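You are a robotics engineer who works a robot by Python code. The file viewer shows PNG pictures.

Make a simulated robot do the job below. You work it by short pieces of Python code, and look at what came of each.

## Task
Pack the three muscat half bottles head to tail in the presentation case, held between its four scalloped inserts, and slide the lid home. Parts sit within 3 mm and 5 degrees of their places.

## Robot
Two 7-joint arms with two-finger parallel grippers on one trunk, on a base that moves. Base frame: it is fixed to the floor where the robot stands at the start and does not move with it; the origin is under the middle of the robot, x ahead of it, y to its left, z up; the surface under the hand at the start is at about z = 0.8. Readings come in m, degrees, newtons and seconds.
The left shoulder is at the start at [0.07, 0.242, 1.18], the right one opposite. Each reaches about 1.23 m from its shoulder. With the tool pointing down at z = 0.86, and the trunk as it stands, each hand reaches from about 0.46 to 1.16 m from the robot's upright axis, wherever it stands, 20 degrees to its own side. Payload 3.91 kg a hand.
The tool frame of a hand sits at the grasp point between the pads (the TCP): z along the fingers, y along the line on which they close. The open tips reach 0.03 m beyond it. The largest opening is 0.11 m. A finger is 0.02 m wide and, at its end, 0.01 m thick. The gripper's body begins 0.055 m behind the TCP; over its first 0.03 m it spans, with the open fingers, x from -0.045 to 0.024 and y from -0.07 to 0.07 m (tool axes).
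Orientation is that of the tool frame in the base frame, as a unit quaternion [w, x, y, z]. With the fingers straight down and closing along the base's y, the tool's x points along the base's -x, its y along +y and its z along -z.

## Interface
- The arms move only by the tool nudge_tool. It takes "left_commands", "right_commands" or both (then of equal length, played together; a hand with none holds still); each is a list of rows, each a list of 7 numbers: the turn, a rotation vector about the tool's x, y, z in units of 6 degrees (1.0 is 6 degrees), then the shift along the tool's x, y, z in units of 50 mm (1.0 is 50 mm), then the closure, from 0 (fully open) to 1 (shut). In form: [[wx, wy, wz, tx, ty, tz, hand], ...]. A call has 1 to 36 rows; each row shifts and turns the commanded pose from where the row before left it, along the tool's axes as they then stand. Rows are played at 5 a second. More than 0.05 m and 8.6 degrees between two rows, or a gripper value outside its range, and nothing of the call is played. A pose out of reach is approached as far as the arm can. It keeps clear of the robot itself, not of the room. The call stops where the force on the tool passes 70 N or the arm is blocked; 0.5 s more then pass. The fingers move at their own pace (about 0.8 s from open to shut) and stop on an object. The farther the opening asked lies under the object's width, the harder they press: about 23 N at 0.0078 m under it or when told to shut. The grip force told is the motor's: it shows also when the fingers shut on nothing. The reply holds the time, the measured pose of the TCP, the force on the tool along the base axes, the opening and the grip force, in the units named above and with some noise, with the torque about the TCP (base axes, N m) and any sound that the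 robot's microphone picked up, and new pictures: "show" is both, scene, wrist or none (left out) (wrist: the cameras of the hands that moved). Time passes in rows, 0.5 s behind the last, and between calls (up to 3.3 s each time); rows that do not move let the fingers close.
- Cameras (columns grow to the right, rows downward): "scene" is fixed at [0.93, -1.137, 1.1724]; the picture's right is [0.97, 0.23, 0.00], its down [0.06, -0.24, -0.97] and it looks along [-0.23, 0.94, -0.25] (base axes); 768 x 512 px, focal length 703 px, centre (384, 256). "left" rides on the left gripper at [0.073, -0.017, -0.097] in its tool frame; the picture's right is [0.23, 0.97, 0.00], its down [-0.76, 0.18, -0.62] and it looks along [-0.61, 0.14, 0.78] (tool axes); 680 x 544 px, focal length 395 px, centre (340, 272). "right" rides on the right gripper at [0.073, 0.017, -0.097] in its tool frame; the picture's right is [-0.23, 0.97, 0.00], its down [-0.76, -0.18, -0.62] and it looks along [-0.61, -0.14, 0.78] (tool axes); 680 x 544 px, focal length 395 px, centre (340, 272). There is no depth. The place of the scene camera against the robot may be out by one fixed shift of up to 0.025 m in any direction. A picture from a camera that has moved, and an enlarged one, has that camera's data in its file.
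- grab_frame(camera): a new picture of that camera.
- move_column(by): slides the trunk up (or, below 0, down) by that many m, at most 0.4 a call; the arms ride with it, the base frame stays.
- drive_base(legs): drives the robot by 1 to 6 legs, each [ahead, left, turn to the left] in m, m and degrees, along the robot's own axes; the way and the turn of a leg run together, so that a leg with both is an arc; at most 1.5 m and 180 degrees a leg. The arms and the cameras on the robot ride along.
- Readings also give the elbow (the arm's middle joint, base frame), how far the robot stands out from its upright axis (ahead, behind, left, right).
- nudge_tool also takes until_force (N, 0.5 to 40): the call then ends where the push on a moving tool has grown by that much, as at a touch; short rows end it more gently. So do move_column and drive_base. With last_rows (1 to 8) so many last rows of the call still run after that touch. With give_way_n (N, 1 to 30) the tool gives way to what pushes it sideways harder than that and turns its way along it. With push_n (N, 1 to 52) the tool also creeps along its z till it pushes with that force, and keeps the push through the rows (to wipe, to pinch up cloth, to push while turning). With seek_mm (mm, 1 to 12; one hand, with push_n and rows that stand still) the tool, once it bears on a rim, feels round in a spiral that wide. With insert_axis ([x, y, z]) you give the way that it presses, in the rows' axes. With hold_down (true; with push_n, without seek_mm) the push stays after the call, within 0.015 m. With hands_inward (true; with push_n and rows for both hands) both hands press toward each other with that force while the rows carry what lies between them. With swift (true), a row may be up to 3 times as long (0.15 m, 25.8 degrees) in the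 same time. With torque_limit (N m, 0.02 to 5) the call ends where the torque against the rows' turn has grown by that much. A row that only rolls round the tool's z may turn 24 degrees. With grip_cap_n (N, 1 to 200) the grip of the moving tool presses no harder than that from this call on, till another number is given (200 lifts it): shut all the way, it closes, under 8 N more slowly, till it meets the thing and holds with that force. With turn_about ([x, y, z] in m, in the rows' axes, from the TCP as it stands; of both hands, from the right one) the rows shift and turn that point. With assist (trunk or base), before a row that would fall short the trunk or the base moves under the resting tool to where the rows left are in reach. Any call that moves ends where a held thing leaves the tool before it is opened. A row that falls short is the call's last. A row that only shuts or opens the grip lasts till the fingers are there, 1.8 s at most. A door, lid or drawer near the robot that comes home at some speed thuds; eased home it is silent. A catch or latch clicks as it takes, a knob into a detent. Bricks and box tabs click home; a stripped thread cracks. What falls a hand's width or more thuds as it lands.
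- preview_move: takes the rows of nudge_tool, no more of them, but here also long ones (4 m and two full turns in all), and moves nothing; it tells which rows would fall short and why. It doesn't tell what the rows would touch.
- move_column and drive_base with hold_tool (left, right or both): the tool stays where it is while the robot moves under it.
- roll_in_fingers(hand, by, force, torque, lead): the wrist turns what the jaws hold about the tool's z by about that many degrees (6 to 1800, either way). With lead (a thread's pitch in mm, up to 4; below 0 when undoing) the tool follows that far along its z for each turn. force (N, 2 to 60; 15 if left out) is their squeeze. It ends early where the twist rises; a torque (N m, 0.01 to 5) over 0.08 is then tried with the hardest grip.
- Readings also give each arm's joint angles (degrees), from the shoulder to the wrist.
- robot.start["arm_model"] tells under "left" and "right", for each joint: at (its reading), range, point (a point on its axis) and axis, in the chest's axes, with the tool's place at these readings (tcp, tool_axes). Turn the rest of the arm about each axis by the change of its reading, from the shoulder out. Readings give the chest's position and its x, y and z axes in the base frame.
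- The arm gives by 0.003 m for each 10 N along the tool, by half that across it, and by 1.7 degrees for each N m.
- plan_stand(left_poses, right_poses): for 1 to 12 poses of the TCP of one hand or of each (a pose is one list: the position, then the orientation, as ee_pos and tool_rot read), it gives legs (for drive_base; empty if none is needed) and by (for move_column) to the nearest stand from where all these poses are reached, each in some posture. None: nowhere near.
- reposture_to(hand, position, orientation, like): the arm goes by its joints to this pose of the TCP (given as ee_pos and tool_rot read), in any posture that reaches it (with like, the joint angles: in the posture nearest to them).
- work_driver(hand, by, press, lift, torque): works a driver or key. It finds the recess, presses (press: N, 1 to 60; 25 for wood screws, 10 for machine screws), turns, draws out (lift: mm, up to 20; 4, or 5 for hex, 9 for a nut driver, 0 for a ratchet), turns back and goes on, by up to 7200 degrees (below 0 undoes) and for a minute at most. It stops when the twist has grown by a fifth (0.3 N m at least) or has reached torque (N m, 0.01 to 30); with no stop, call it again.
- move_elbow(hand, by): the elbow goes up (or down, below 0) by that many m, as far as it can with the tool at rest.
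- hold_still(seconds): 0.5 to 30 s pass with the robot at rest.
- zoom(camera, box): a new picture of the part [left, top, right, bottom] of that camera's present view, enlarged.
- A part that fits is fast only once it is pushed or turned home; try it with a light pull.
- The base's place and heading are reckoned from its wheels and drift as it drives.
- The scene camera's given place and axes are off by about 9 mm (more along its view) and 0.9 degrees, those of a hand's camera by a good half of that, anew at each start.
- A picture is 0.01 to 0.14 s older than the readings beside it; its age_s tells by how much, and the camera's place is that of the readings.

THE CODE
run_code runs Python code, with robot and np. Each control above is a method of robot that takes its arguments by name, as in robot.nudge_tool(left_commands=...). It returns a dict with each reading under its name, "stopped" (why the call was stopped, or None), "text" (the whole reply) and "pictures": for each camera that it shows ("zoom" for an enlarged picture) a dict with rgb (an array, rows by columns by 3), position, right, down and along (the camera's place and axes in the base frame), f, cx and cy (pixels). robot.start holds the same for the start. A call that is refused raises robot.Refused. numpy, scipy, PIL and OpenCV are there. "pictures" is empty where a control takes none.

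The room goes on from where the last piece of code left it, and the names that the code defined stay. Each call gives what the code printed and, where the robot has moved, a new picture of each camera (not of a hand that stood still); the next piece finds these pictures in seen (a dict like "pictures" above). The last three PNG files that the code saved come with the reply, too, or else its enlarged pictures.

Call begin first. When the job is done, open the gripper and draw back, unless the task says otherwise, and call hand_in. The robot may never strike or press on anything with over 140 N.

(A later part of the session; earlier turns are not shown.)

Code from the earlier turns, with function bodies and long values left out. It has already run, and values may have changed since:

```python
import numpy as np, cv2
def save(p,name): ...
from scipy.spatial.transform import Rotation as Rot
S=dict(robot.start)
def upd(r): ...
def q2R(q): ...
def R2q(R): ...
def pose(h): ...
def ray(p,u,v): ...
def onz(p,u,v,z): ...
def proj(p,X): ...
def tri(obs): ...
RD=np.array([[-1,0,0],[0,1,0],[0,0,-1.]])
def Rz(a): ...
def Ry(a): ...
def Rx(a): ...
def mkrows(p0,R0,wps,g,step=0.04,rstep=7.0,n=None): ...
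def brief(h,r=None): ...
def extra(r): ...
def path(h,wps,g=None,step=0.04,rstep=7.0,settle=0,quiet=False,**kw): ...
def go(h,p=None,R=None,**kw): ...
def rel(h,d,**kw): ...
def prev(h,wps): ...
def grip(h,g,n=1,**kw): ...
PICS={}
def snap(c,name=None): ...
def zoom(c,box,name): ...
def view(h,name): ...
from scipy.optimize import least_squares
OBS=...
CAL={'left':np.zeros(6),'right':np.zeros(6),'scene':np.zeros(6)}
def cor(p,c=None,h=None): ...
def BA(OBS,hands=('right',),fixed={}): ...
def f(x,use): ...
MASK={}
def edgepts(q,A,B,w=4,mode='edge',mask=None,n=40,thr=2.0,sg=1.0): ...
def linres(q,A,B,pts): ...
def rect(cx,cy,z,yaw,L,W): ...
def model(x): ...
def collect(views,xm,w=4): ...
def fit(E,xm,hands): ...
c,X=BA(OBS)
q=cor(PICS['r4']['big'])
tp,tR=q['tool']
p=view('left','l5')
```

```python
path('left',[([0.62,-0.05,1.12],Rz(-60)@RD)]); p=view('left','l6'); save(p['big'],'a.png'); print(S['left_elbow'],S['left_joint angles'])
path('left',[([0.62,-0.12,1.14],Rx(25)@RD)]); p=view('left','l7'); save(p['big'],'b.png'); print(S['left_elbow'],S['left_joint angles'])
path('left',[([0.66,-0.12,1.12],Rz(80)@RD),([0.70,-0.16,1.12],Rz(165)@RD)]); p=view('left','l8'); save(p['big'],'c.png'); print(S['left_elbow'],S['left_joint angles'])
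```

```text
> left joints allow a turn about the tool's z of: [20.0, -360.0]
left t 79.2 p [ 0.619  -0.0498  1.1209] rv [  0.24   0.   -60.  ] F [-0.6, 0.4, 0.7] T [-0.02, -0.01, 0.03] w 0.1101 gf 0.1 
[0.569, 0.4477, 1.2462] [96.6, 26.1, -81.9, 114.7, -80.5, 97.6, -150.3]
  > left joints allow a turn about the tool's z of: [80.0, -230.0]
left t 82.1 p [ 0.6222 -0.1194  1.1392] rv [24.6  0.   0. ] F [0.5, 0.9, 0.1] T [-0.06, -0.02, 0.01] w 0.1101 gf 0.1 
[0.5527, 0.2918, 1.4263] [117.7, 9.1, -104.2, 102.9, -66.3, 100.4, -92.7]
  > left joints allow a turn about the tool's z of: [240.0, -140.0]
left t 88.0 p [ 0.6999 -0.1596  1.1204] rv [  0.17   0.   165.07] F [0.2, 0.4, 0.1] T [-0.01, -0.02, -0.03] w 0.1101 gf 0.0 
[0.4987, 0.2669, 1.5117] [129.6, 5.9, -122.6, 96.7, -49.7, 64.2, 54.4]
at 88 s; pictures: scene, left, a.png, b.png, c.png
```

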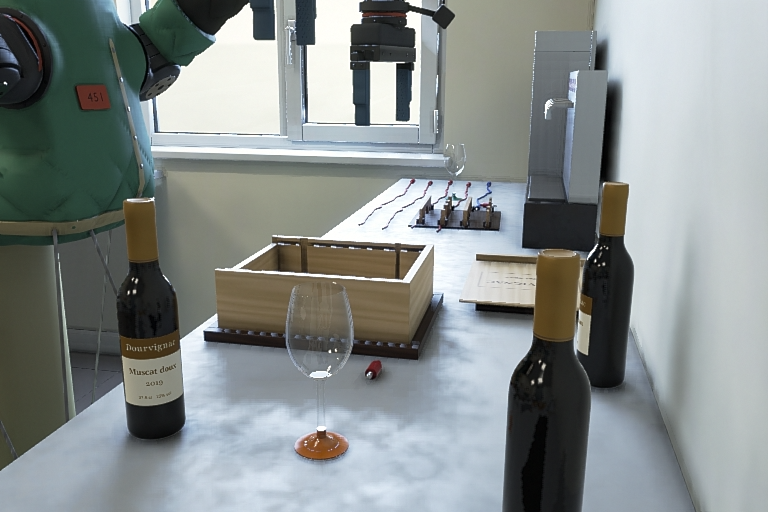

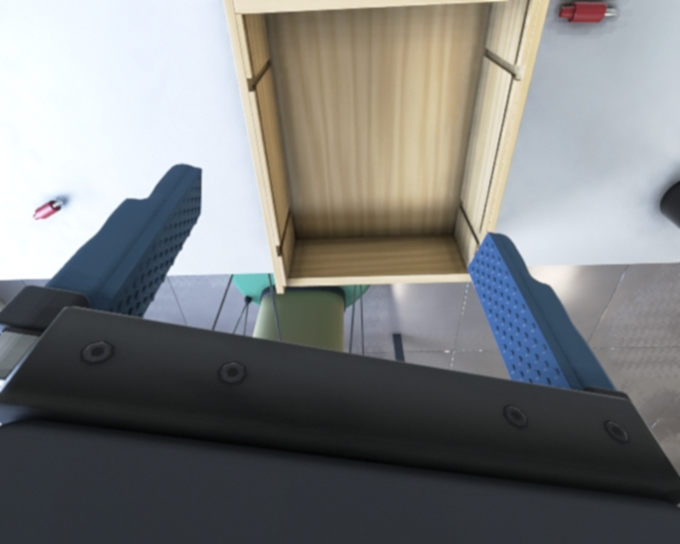

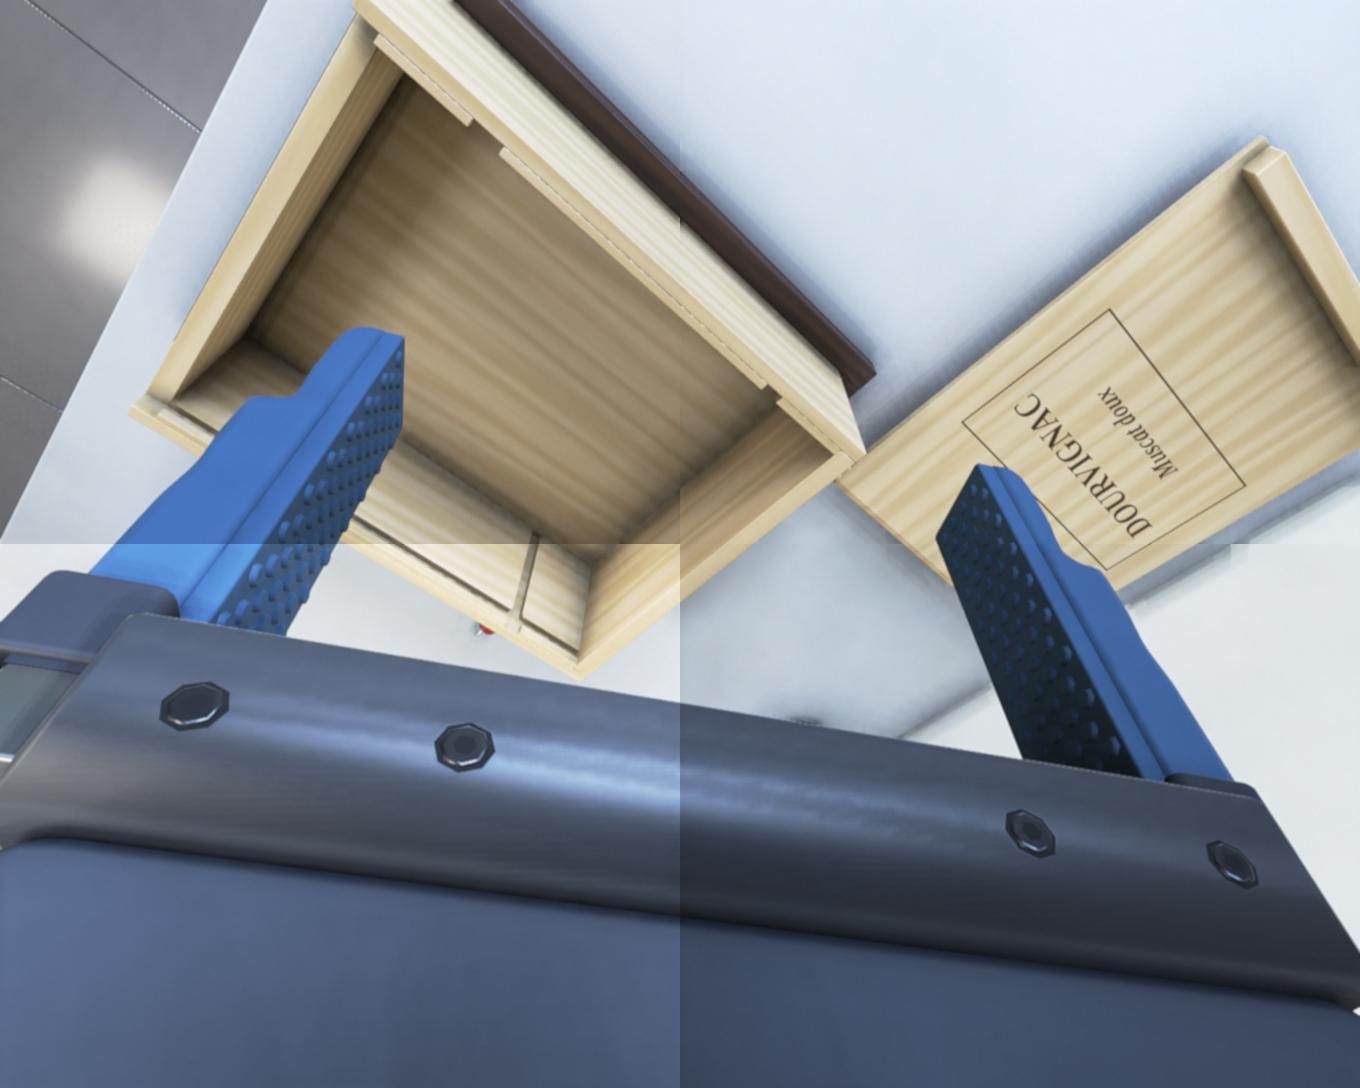

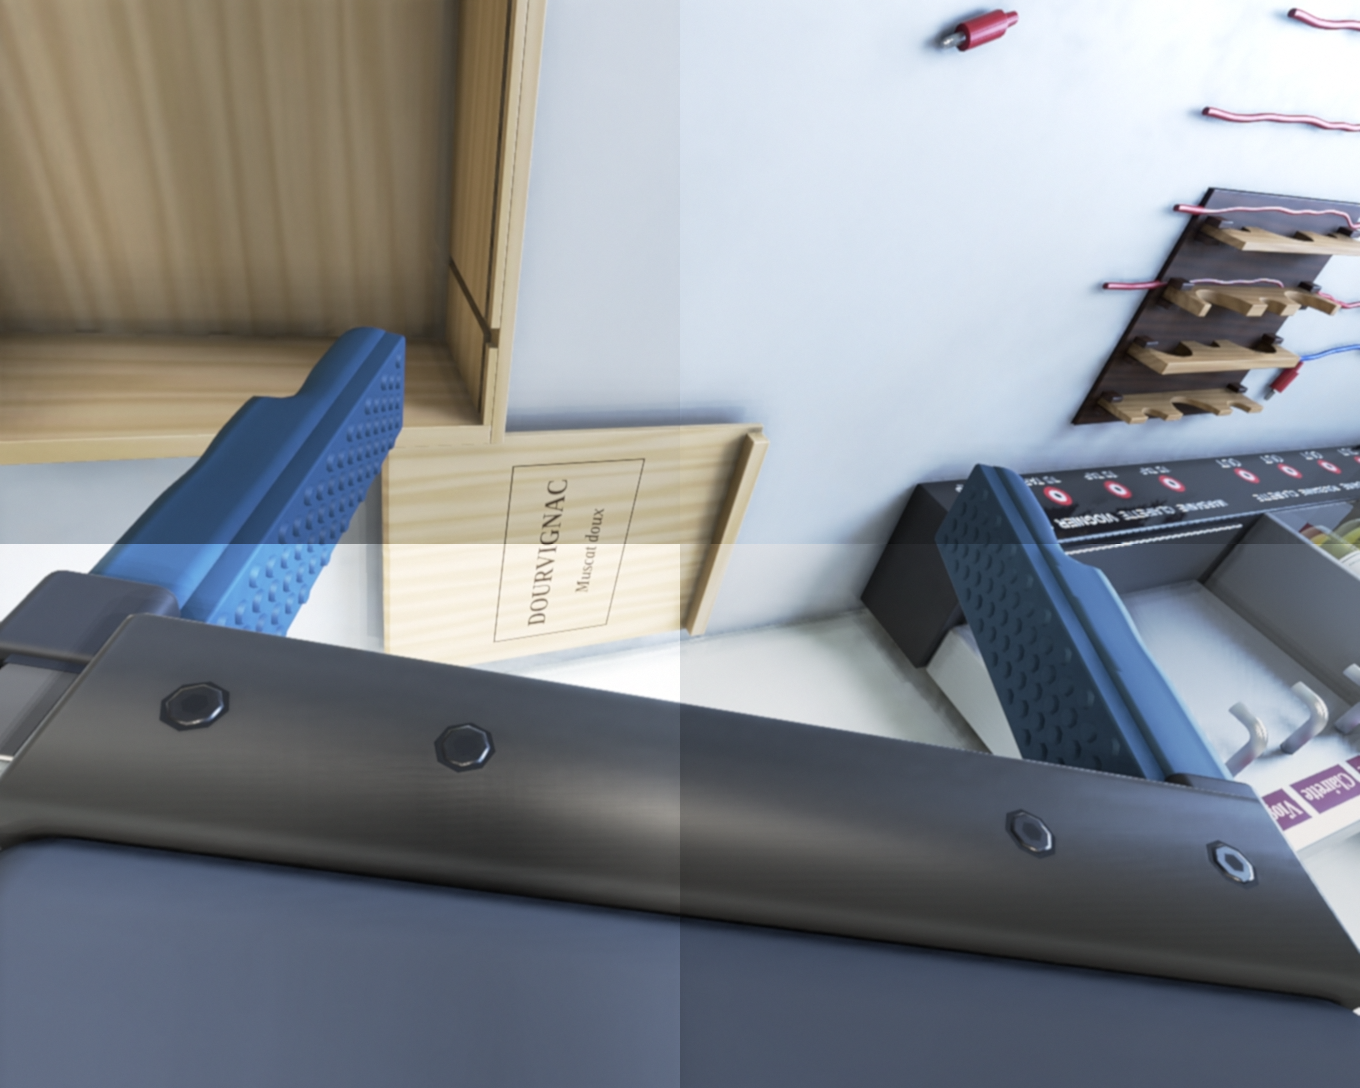

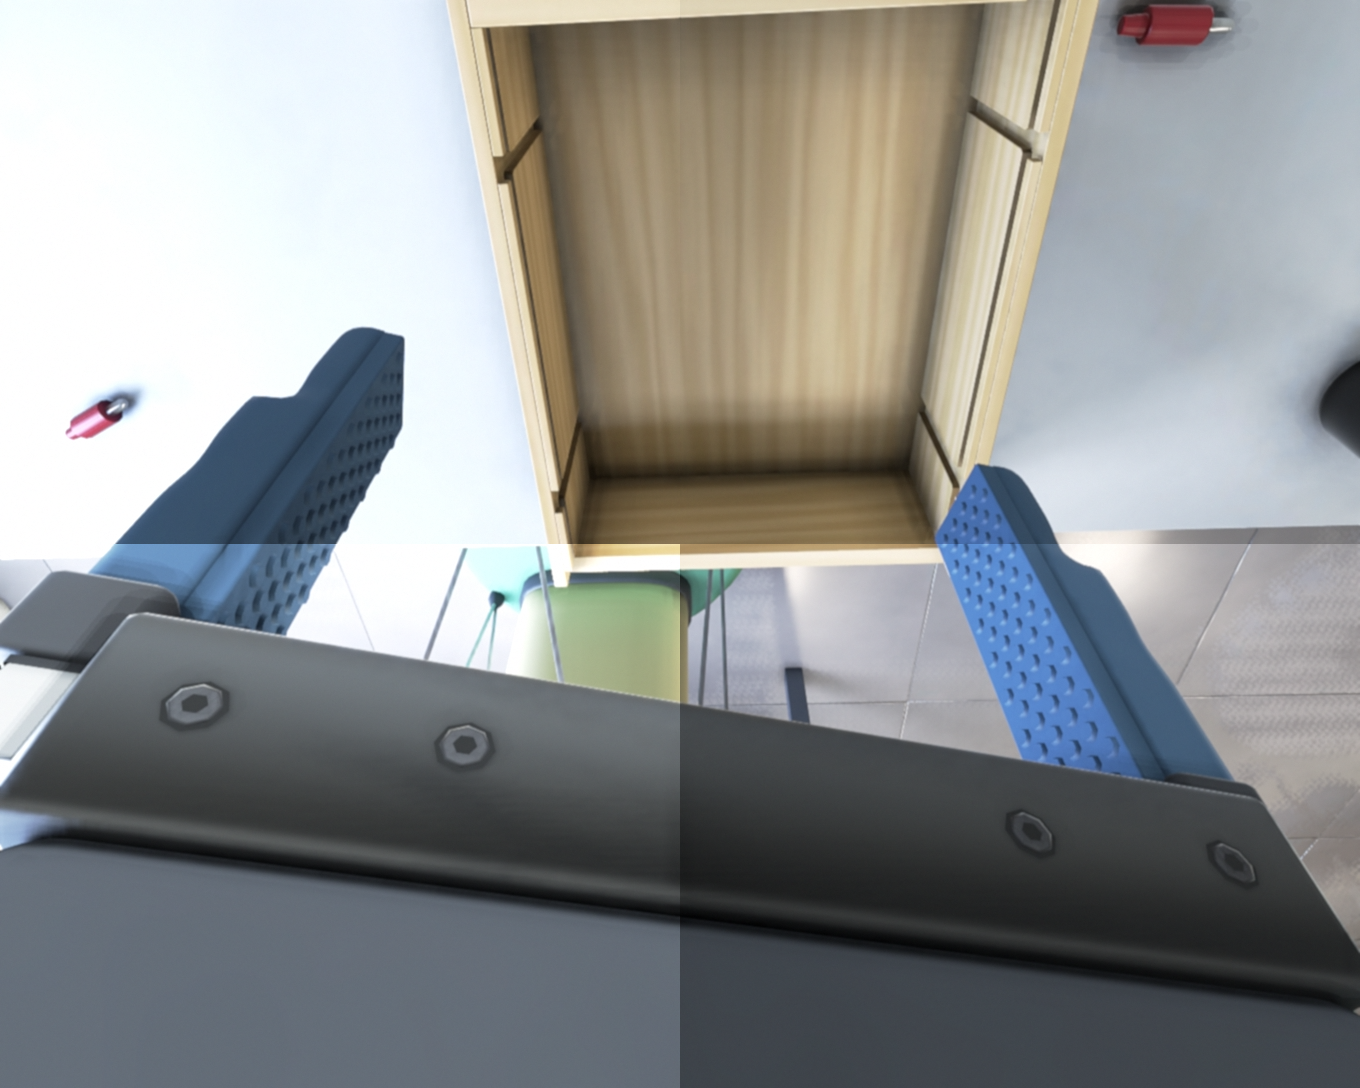

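```python
OBS['l3']=dict(a=(703,584),d=(827,605),FL=(682,569))
OBS['l4']=dict(FR=(268,15),NR=(1014,55),NL=(904,563),FL=(364,554),b=(9,523))
OBS['l5']=dict(NR=(109,12),NL=(703,51),FL=(685,684))
OBS['l6']=dict(NR=(128,414),FR=(581,679),FL=(865,454),a=(962,422),b=(1108,570),c=(1245,485),d=(1110,309),BFL=(876,373))
OBS['l7']=dict(FL=(504,443),a=(513,466),b=(494,641),c=(607,624),d=(645,458))
OBS['l8']=dict(NL=(554,586))
OBS['l0']=dict(KNR=(427,146),KNL=(1002,264))
OBS['l1']=dict(KNR=(876,309))
OBS['l2']=dict(KNR=(442,291),KNL=(1070,281))
c,X=BA(OBS,hands=('left','right'));print(c)
CAL.update(c)
for n in X:print(n,X[n])
FING={'right':[((379,441),1,-1),((427,527),-1,-1),((1059,296),1,1),((1053,405),-1,1)],'left':[((404,337),1,-1),((402,428),-1,-1),((978,464),1,1),((936,540),-1,1)]}
for h,v in(('left','l3'),('right','r4')):
    q=cor(PICS[v]['big']);tp,tR=q['tool'];print(h,tR.T@(q['position']-tp))
    for uv,sx,sy in FING[h]:
        o,d=ray(q,*uv);o=tR.T@(o-tp);d=tR.T@d;print(uv,o+d*(0.055*sy-o[1])/d[1])
path('left',[([0.66,-0.0,1.15],Rz(90)@RD)])
```

```text
rms 1.4983979277127224
sd [0.0007 0.001  0.0005 0.0024 0.0016 0.0012 0.0007 0.0007 0.0004 0.0015 0.0015 0.001 ]
r0 {'NR': (-1.1, 0.1), 'FR': (-0.5, 0.2), 'FL': (1.6, 0.5), 'a': (0.8, 1.9), 'b': (-0.0, 1.1), 'c': (-0.6, 1.5)}
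r1 {'NR': (-1.5, -1.5), 'NL': (-2.3, -2.2), 'BNL': (0.8, -0.9)}
r2 {'NL': (0.8, 1.2), 'FL': (1.9, -0.3), 'FR': (-0.2, -0.7), 'NR': (1.6, 0.4), 'BNL': (1.1, 0.5)}
r3 {'FR': (-0.2, -1.1), 'FL': (0.6, 0.1), 'NL': (-1.3, -1.1), 'a': (-0.0, -0.7), 'b': (-0.3, -1.2), 'c': (0.4, -0.6), 'd': (-0.1, 0.3)}
r4 {'FR': (1.1, -1.2), 'FL': (-0.4, -2.3), 'a': (-0.2, -0.5), 'b': (-0.2, -1.0), 'c': (-1.3, -1.3), 'd': (-1.4, -0.2), 'BFL': (-0.4, -0.8)}
r5 {'FL': (-2.0, -0.2), 'a': (0.5, 0.4), 'b': (1.8, -0.5), 'c': (0.9, -0.8), 'd': (0.3, 0.1)}
r6 {'NR': (1.9, 6.9), 'FR': (1.8, 2.3), 'FL': (0.7, 3.5), 'a': (0.2, 3.2), 'BFL': (-0.2, 2.1)}
r7 {'NR': (1.2, -1.2), 'FR': (-0.4, -2.6), 'FL': (-0.6, -1.8), 'a': (0.5, -2.0)}
r8 {'FR': (-1.8, 1.5), 'FL': (-0.5, 0.8), 'a': (-0.4, 2.6), 'b': (-0.4, 1.3), 'c': (-0.2, 1.5), 'd': (-0.4, 1.6)}
r10 {'NR': (-0.5, -0.9), 'NL': (-0.6, -2.6), 'FL': (-0.1, -2.2), 'a': (-0.1, -1.1), 'd': (0.0, -0.2)}
l3 {'a': (1.0, -0.8), 'd': (0.9, 0.0), 'FL': (-0.1, 0.6)}
l4 {'FR': (-1.6, 2.3), 'NR': (-0.8, 0.8), 'NL': (-2.6, 3.2), 'FL': (-0.5, 0.7), 'b': (-2.4, 1.1)}
l5 {'NR': (3.8, 1.6), 'NL': (2.8, 3.1), 'FL': (-0.0, 1.2)}
l6 {'NR': (-4.2, -4.0), 'FR': (-1.4, -0.1), 'FL': (1.3, -3.6), 'a': (0.8, -2.0), 'b': (-0.7, -1.6), 'c': (2.3, -0.5), 'd': (0.3, -1.4), 'BFL': (1.7, -2.3)}
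l7 {'FL': (0.4, -2.7), 'a': (0.8, -0.6), 'b': (0.2, -0.2), 'c': (-0.5, -0.2), 'd': (-0.1, 0.4)}
l8 {'NL': (0.2, 1.1)}
l0 {'KNR': (-1.2, 1.1), 'KNL': (-0.6, -0.3)}
l1 {'KNR': (-0.3, 0.9)}
l2 {'KNR': (-0.0, -1.4), 'KNL': (0.5, 0.2)}
{'left': array([-0.0012, -0.    , -0.0103,  0.0053, -0.0029, -0.0141]), 'right': array([-0.0036,  0.0001,  0.0111, -0.005 , -0.0118, -0.005 ]), 'scene': array([0., 0., 0., 0., 0., 0.])}
BFL [ 0.7799 -0.0604  0.8134]
BNL [ 0.479  -0.0655  0.8159]
FL [ 0.7645 -0.0755  0.8991]
FR [ 0.7684 -0.2981  0.8984]
KNL [0.5986 0.729  0.8054]
KNR [0.6106 0.4995 0.8049]
NL [ 0.4937 -0.0808  0.8985]
NR [ 0.4974 -0.3035  0.8983]
a [ 0.8337 -0.0435  0.8249]
b [ 0.997  -0.0406  0.8242]
c [0.9951 0.0508 0.8251]
d [0.8318 0.0475 0.826 ]
left [ 0.0776 -0.02   -0.1058]
(404, 337) [ 0.0109 -0.055   0.0236]
(402, 428) [-0.0078 -0.055   0.0238]
(978, 464) [0.0095 0.055  0.027 ]
(936, 540) [-0.0099  0.055   0.0267]
right [ 0.0671  0.0139 -0.0907]
(379, 441) [ 0.0093 -0.055   0.0273]
(427, 527) [-0.0103 -0.055   0.0275]
(1059, 296) [0.0137 0.055  0.0188]
(1053, 405) [-0.0039  0.055   0.0185]
  > left joints allow a turn about the tool's z of: [160.0, -210.0]
left t 91.1 p [0.6602 0.0008 1.1499] rv [-0.38  0.25 89.84] F [-0.4, -0.1, -0.1] T [0.0, 0.01, 0.02] w 0.1101 gf 0.1
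at 91 s; pictures: scene, left
```

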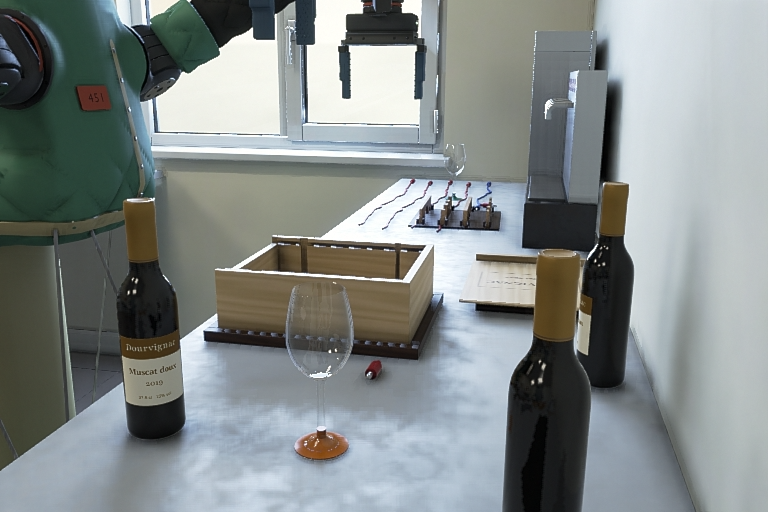

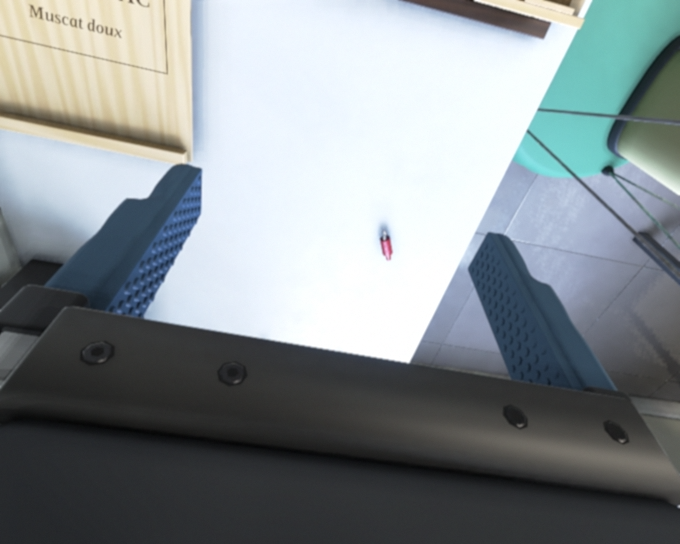

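```python
m=np.ones((1088,1360),np.uint8)
cv2.fillPoly(m,[np.array([(0,600),(45,560),(85,562),(245,388),(290,385),(345,318),(412,328),(412,435),(298,625),(1010,750),(926,540),(972,455),(1020,458),(1110,560),(1240,770),(1360,900),(1360,1088),(0,1088)])],0)
MASK['left']=m
DV={}
def cor2(p,c=None,dv=None):
    q=cor(p,c)
    if dv is None: dv=DV.get(p.get('name'))
    if dv is None: return q
    tp=p['tool'][0];R=Rot.from_rotvec(dv[3:]).as_matrix()
    q['position']=tp+dv[:3]+R@(q['position']-tp)
    for k in('right','down','along'):q[k]=R@q[k]
    return q
vs=[v for v in OBS if v not in('l0','l1','l2')]+['r9']
xm=np.array([0.631,-0.1895,0.8985,1.0,0.271,0.2225, 0.9144,0.0036,0.825,1.1,0.1633,0.091])
def ptsmodel(x):
    C=rect(*x[:6]);Lr=rect(*x[6:12]);return dict(NR=C[0],FR=C[1],FL=C[2],NL=C[3],a=Lr[0],b=Lr[1],c=Lr[2],d=Lr[3])
def fitall(E,x0,wp=1.0):
    def un(x): return {'left':x[12:18],'right':x[18:24]},x[24:27],dict(zip(vs,x[27:].reshape(-1,6)))
    def f(x):
        M=model(x[:12]);PM=ptsmodel(x);cs,fg,dv=un(x);res=[]
        Q={v:cor2(PICS[v]['big'],cs[PICS[v]['hand']],dv[v]) for v in vs}
        for v,i,e in E:res+=list(linres(Q[v],M[i][0],M[i][1],e)/0.3)
        for v in vs:
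            for n,uv in OBS.get(v,{}).items():
                if n in PM:res+=list((proj(Q[v],PM[n])-uv)/wp)
        for h,v in(('left','l3'),('right','r4')):
            q=cor(PICS[v]['big'],cs[h]);tp,tR=q['tool']
            for uv,sx,sy in FING[h]:res+=list((proj(q,tp+tR@np.array([sx*fg[0],sy*fg[1],fg[2]]))-uv)/1.5)
        res+=[(fg[1]-0.0553)/0.0003]
        for v in vs:res+=list(dv[v][:3]/0.0007)+list(dv[v][3:]/0.002)
        return np.array(res)
    s=least_squares(f,x0,x_scale=.001,loss='soft_l1');return s,un(s.x)
x0=np.concatenate([xm,CAL['left'],CAL['right'],[0.0097,0.0553,0.026],np.zeros(6*len(vs))])
s,(cs,fg,dv)=fitall([],x0)
for it in range(2):
    CAL.update(cs);DV.update(dv);E=[]
    for v in vs:
        p=PICS[v]['big'];q=cor2(p)
        for i,(A,B,md) in enumerate(model(s.x)):
            e=edgepts(q,A,B,3 if it==0 else 2,md,MASK[p['hand']],sg=1.0 if p['hand']=='right' else 1.4)
            if e is not None:E.append((v,i,e))
    s,(cs,fg,dv)=fitall(E,s.x,1.5)
    print(len(E),np.std(s.fun[:2*len(E)])*.3,s.x[:12],cs,fg)
CAL.update(cs);DV.update(dv);XM=s.x[:12].copy()
for v in vs:print(v,(dv[v][:3]*1000).round(2),np.degrees(dv[v][3:]).round(2))
```

```text
85 0.19291866969183788 [ 0.6315 -0.1901  0.8994  0.9143  0.2706  0.2225  0.9144  0.0026  0.825   0.8987  0.1629  0.0915] {'left': array([-0.0009, -0.0001, -0.0111,  0.0042, -0.0037, -0.012 ]), 'right': array([-0.0053,  0.0006,  0.0119, -0.0037, -0.011 , -0.0034])} [0.0096 0.0559 0.0266]
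87 0.20518315986176008 [ 0.6314 -0.1901  0.8993  0.9082  0.2706  0.2226  0.9144  0.0026  0.8249  0.8961  0.1629  0.0915] {'left': array([-0.0009, -0.0002, -0.0111,  0.0041, -0.0038, -0.012 ]), 'right': array([-0.0053,  0.0005,  0.012 , -0.0036, -0.011 , -0.0033])} [0.0096 0.0559 0.0268]
r0 [ 0.26 -0.03  0.42] [ 0.09 -0.04 -0.02]
r1 [-0.22  0.75  1.16] [ 0.05 -0.    0.03]
r2 [ 2.17 -0.56  0.73] [ 0.02  0.02 -0.03]
r3 [-0.95 -0.28 -0.02] [ 0.   -0.02  0.03]
r4 [ 0.01  0.94 -0.52] [-0.16  0.05 -0.04]
r5 [-0.69 -1.1  -0.19] [0.11 0.06 0.07]
r6 [1.76 0.1  0.94] [-0.13  0.01  0.05]
r7 [-0.04 -0.67 -2.19] [ 0.16 -0.01  0.02]
r8 [ 0.29 -0.27  1.94] [-0.    0.01 -0.09]
r10 [-0.07  0.09  0.48] [0.04 0.05 0.08]
l3 [-1.29 -1.22 -0.98] [ 0.09 -0.03  0.05]
l4 [ 1.09  0.56 -0.58] [-0.04 -0.01 -0.  ]
l5 [ 0.23 -0.5  -1.94] [ 0.02 -0.16 -0.08]
l6 [-0.88  0.46 -0.17] [ 0.    0.09 -0.03]
l7 [-0.09 -0.05 -0.27] [-0.04  0.08  0.  ]
l8 [-0.07  0.56  0.45] [0.05 0.01 0.  ]
r9 [ 0.06  1.13 -0.08] [-0.06  0.09 -0.09]
at 91 s; pictures: none, as the robot has not moved
```

```python
CO=XM[:3].copy();CR=Rz(XM[3])
def C2W(p): return CO+np.array(p,float)@CR.T
def W2C(p): return (np.array(p,float)-CO)@CR
def rectify(q,O,U,V,ur,vr,s,grid=10,lab=True):
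    # image: columns along U (mm), rows along -V (mm); s px per mm
    us=np.arange(ur[0],ur[1],1/s)+.5/s;vs_=np.arange(vr[1],vr[0],-1/s)-.5/s
    P=np.array(O)+us[None,:,None]*1e-3*np.array(U)+vs_[:,None,None]*1e-3*np.array(V)
    uv=proj(q,P).astype(np.float32)-0.5
    im=cv2.remap(q['rgb'],uv[...,0],uv[...,1],cv2.INTER_CUBIC).copy()
    if grid:
        for u in range(int(np.ceil(ur[0]/grid))*grid,int(ur[1])+1,grid):
            x=int(round((u-ur[0])*s));cv2.line(im,(x,0),(x,8),(255,0,0),1);cv2.line(im,(x,im.shape[0]-8),(x,im.shape[0]),(255,0,0),1)
            if lab:cv2.putText(im,str(u),(x-10,20),0,0.35,(255,0,0),1)
        for v in range(int(np.ceil(vr[0]/grid))*grid,int(vr[1])+1,grid):
            y=int(round((vr[1]-v)*s));cv2.line(im,(0,y),(8,y),(255,0,0),1);cv2.line(im,(im.shape[1]-8,y),(im.shape[1],y),(255,0,0),1)
            if lab:cv2.putText(im,str(v),(10,y+4),0,0.35,(255,0,0),1)
    return im
ex,ey,ez=CR.T
save(rectify(cor2(PICS['r2']['big']),CO,ex,ey,(-145,145),(-120,120),5),'a.png')
save(rectify(cor2(PICS['r10']['big']),CO,ex,ey,(-145,145),(-120,120),5),'b.png')
save(np.vstack([rectify(cor2(PICS[v]['big']),C2W([0,s_*0.0985,0]),ex,ez,(-145,145),(-100,10),5) for v,s_ in(('r6',-1),('r3',1))]),'c.png')
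```

```text
at 91 s; pictures: a.png, b.png, c.png
```

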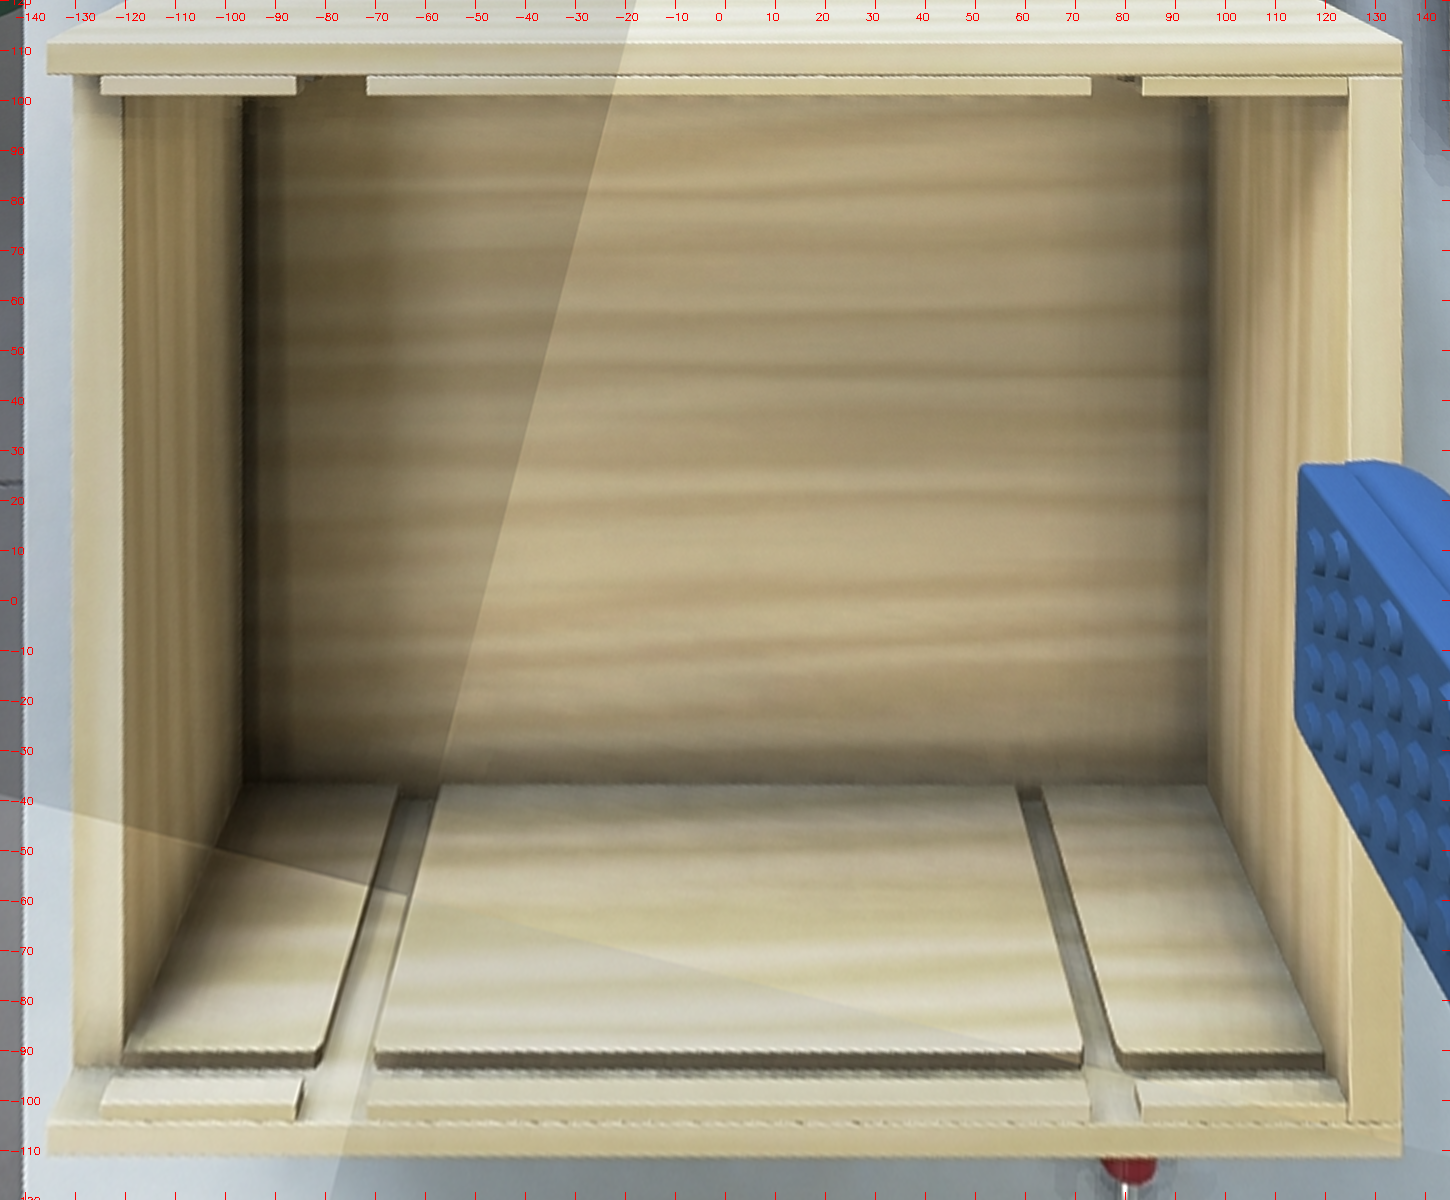

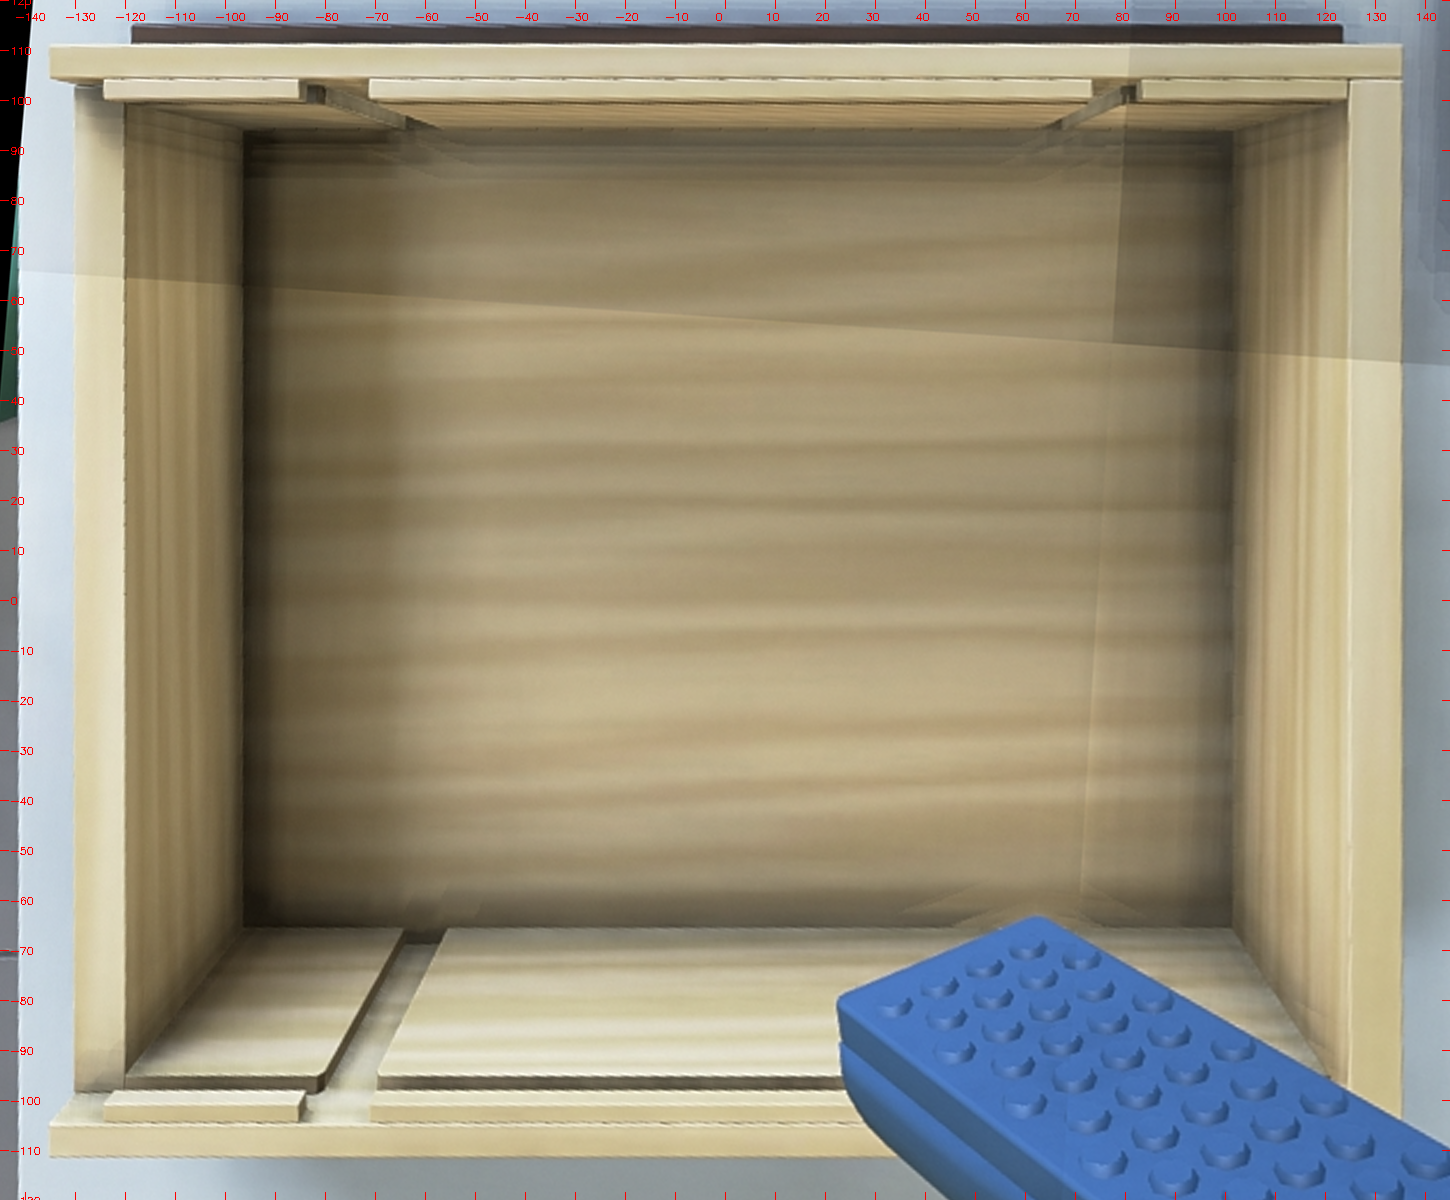

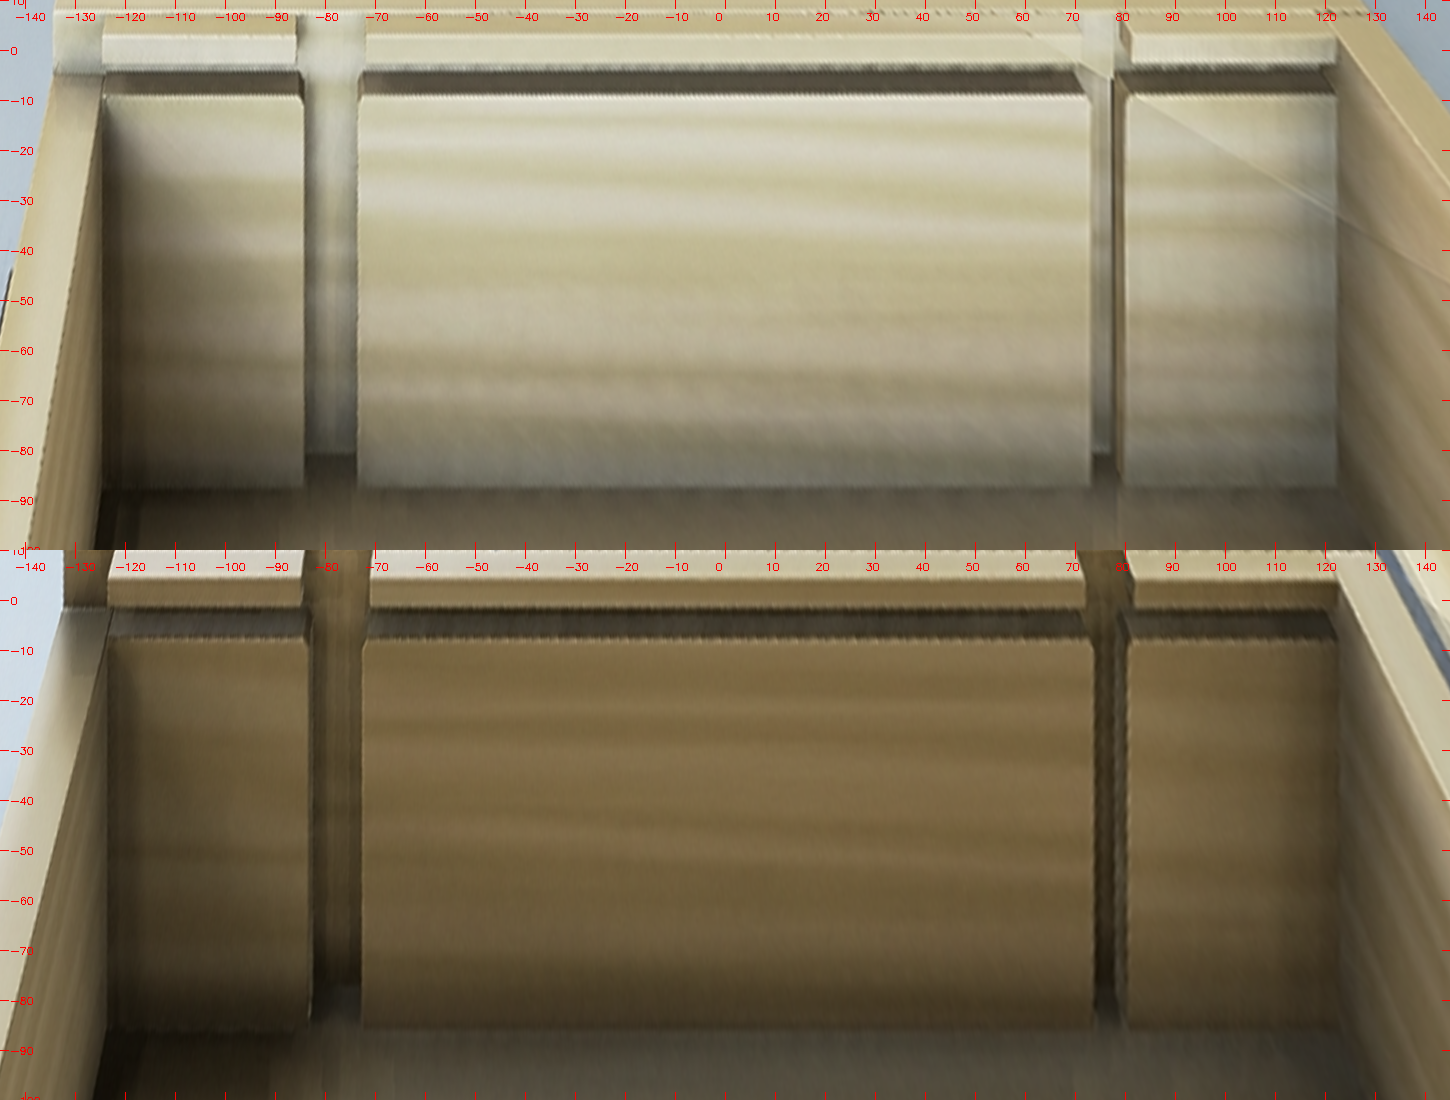

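```python
save(np.vstack([rectify(cor2(PICS[v]['big']),C2W([0,s_*0.1007,0]),ex,ez,(-145,145),(-100,10),5) for v,s_ in(('r6',-1),('r3',1))]),'a.png')
L0,L1,L2=[cor2(PICS[v]['big']) for v in('l0','l1','l2')]
print('KNR',tri([(L0,427,146),(L1,876,309),(L2,442,291)]),'KNL',tri([(L0,1002,264),(L2,1070,281)]))
print('i1 R',tri([(L0,430,268),(L2,468,420)]),'i1 L',tri([(L0,972,372),(L2,1041,423)]))
print('i2 R',tri([(L0,431,408),(L2,498,527)]))
print('i3 R',tri([(L0,433,514),(L2,524,603)]))
print('i4 R',tri([(L0,433,598),(L2,541,667)]),'i4 L',tri([(L0,843,657),(L2,947,674)]))
KO=np.array([0.70,0.62,0.84]);KR=Rz(3.0)
save(rectify(L0,KO,KR[:,0],KR[:,1],(-110,130),(-125,125),4),'b.png')
save(rectify(L1,KO,KR[:,0],KR[:,1],(-110,130),(-125,125),4),'c.png')
```

```text
KNR (array([0.6102, 0.4996, 0.8049]), [0.7, 0.4, 0.6]) KNL (array([0.5987, 0.7296, 0.8057]), [0.2, 0.2])
i1 R (array([0.6392, 0.5129, 0.8456]), [0.2, 0.2]) i1 L (array([0.6289, 0.7185, 0.8487]), [0.1, 0.1])
i2 R (array([0.6959, 0.5155, 0.8468]), [0.4, 0.4])
i3 R (array([0.7523, 0.5179, 0.8437]), [0.3, 0.3])
i4 R (array([0.7985, 0.5214, 0.8497]), [0.4, 0.4]) i4 L (array([0.7896, 0.727 , 0.849 ]), [0.1, 0.1])
at 91 s; pictures: a.png, b.png, c.png
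```

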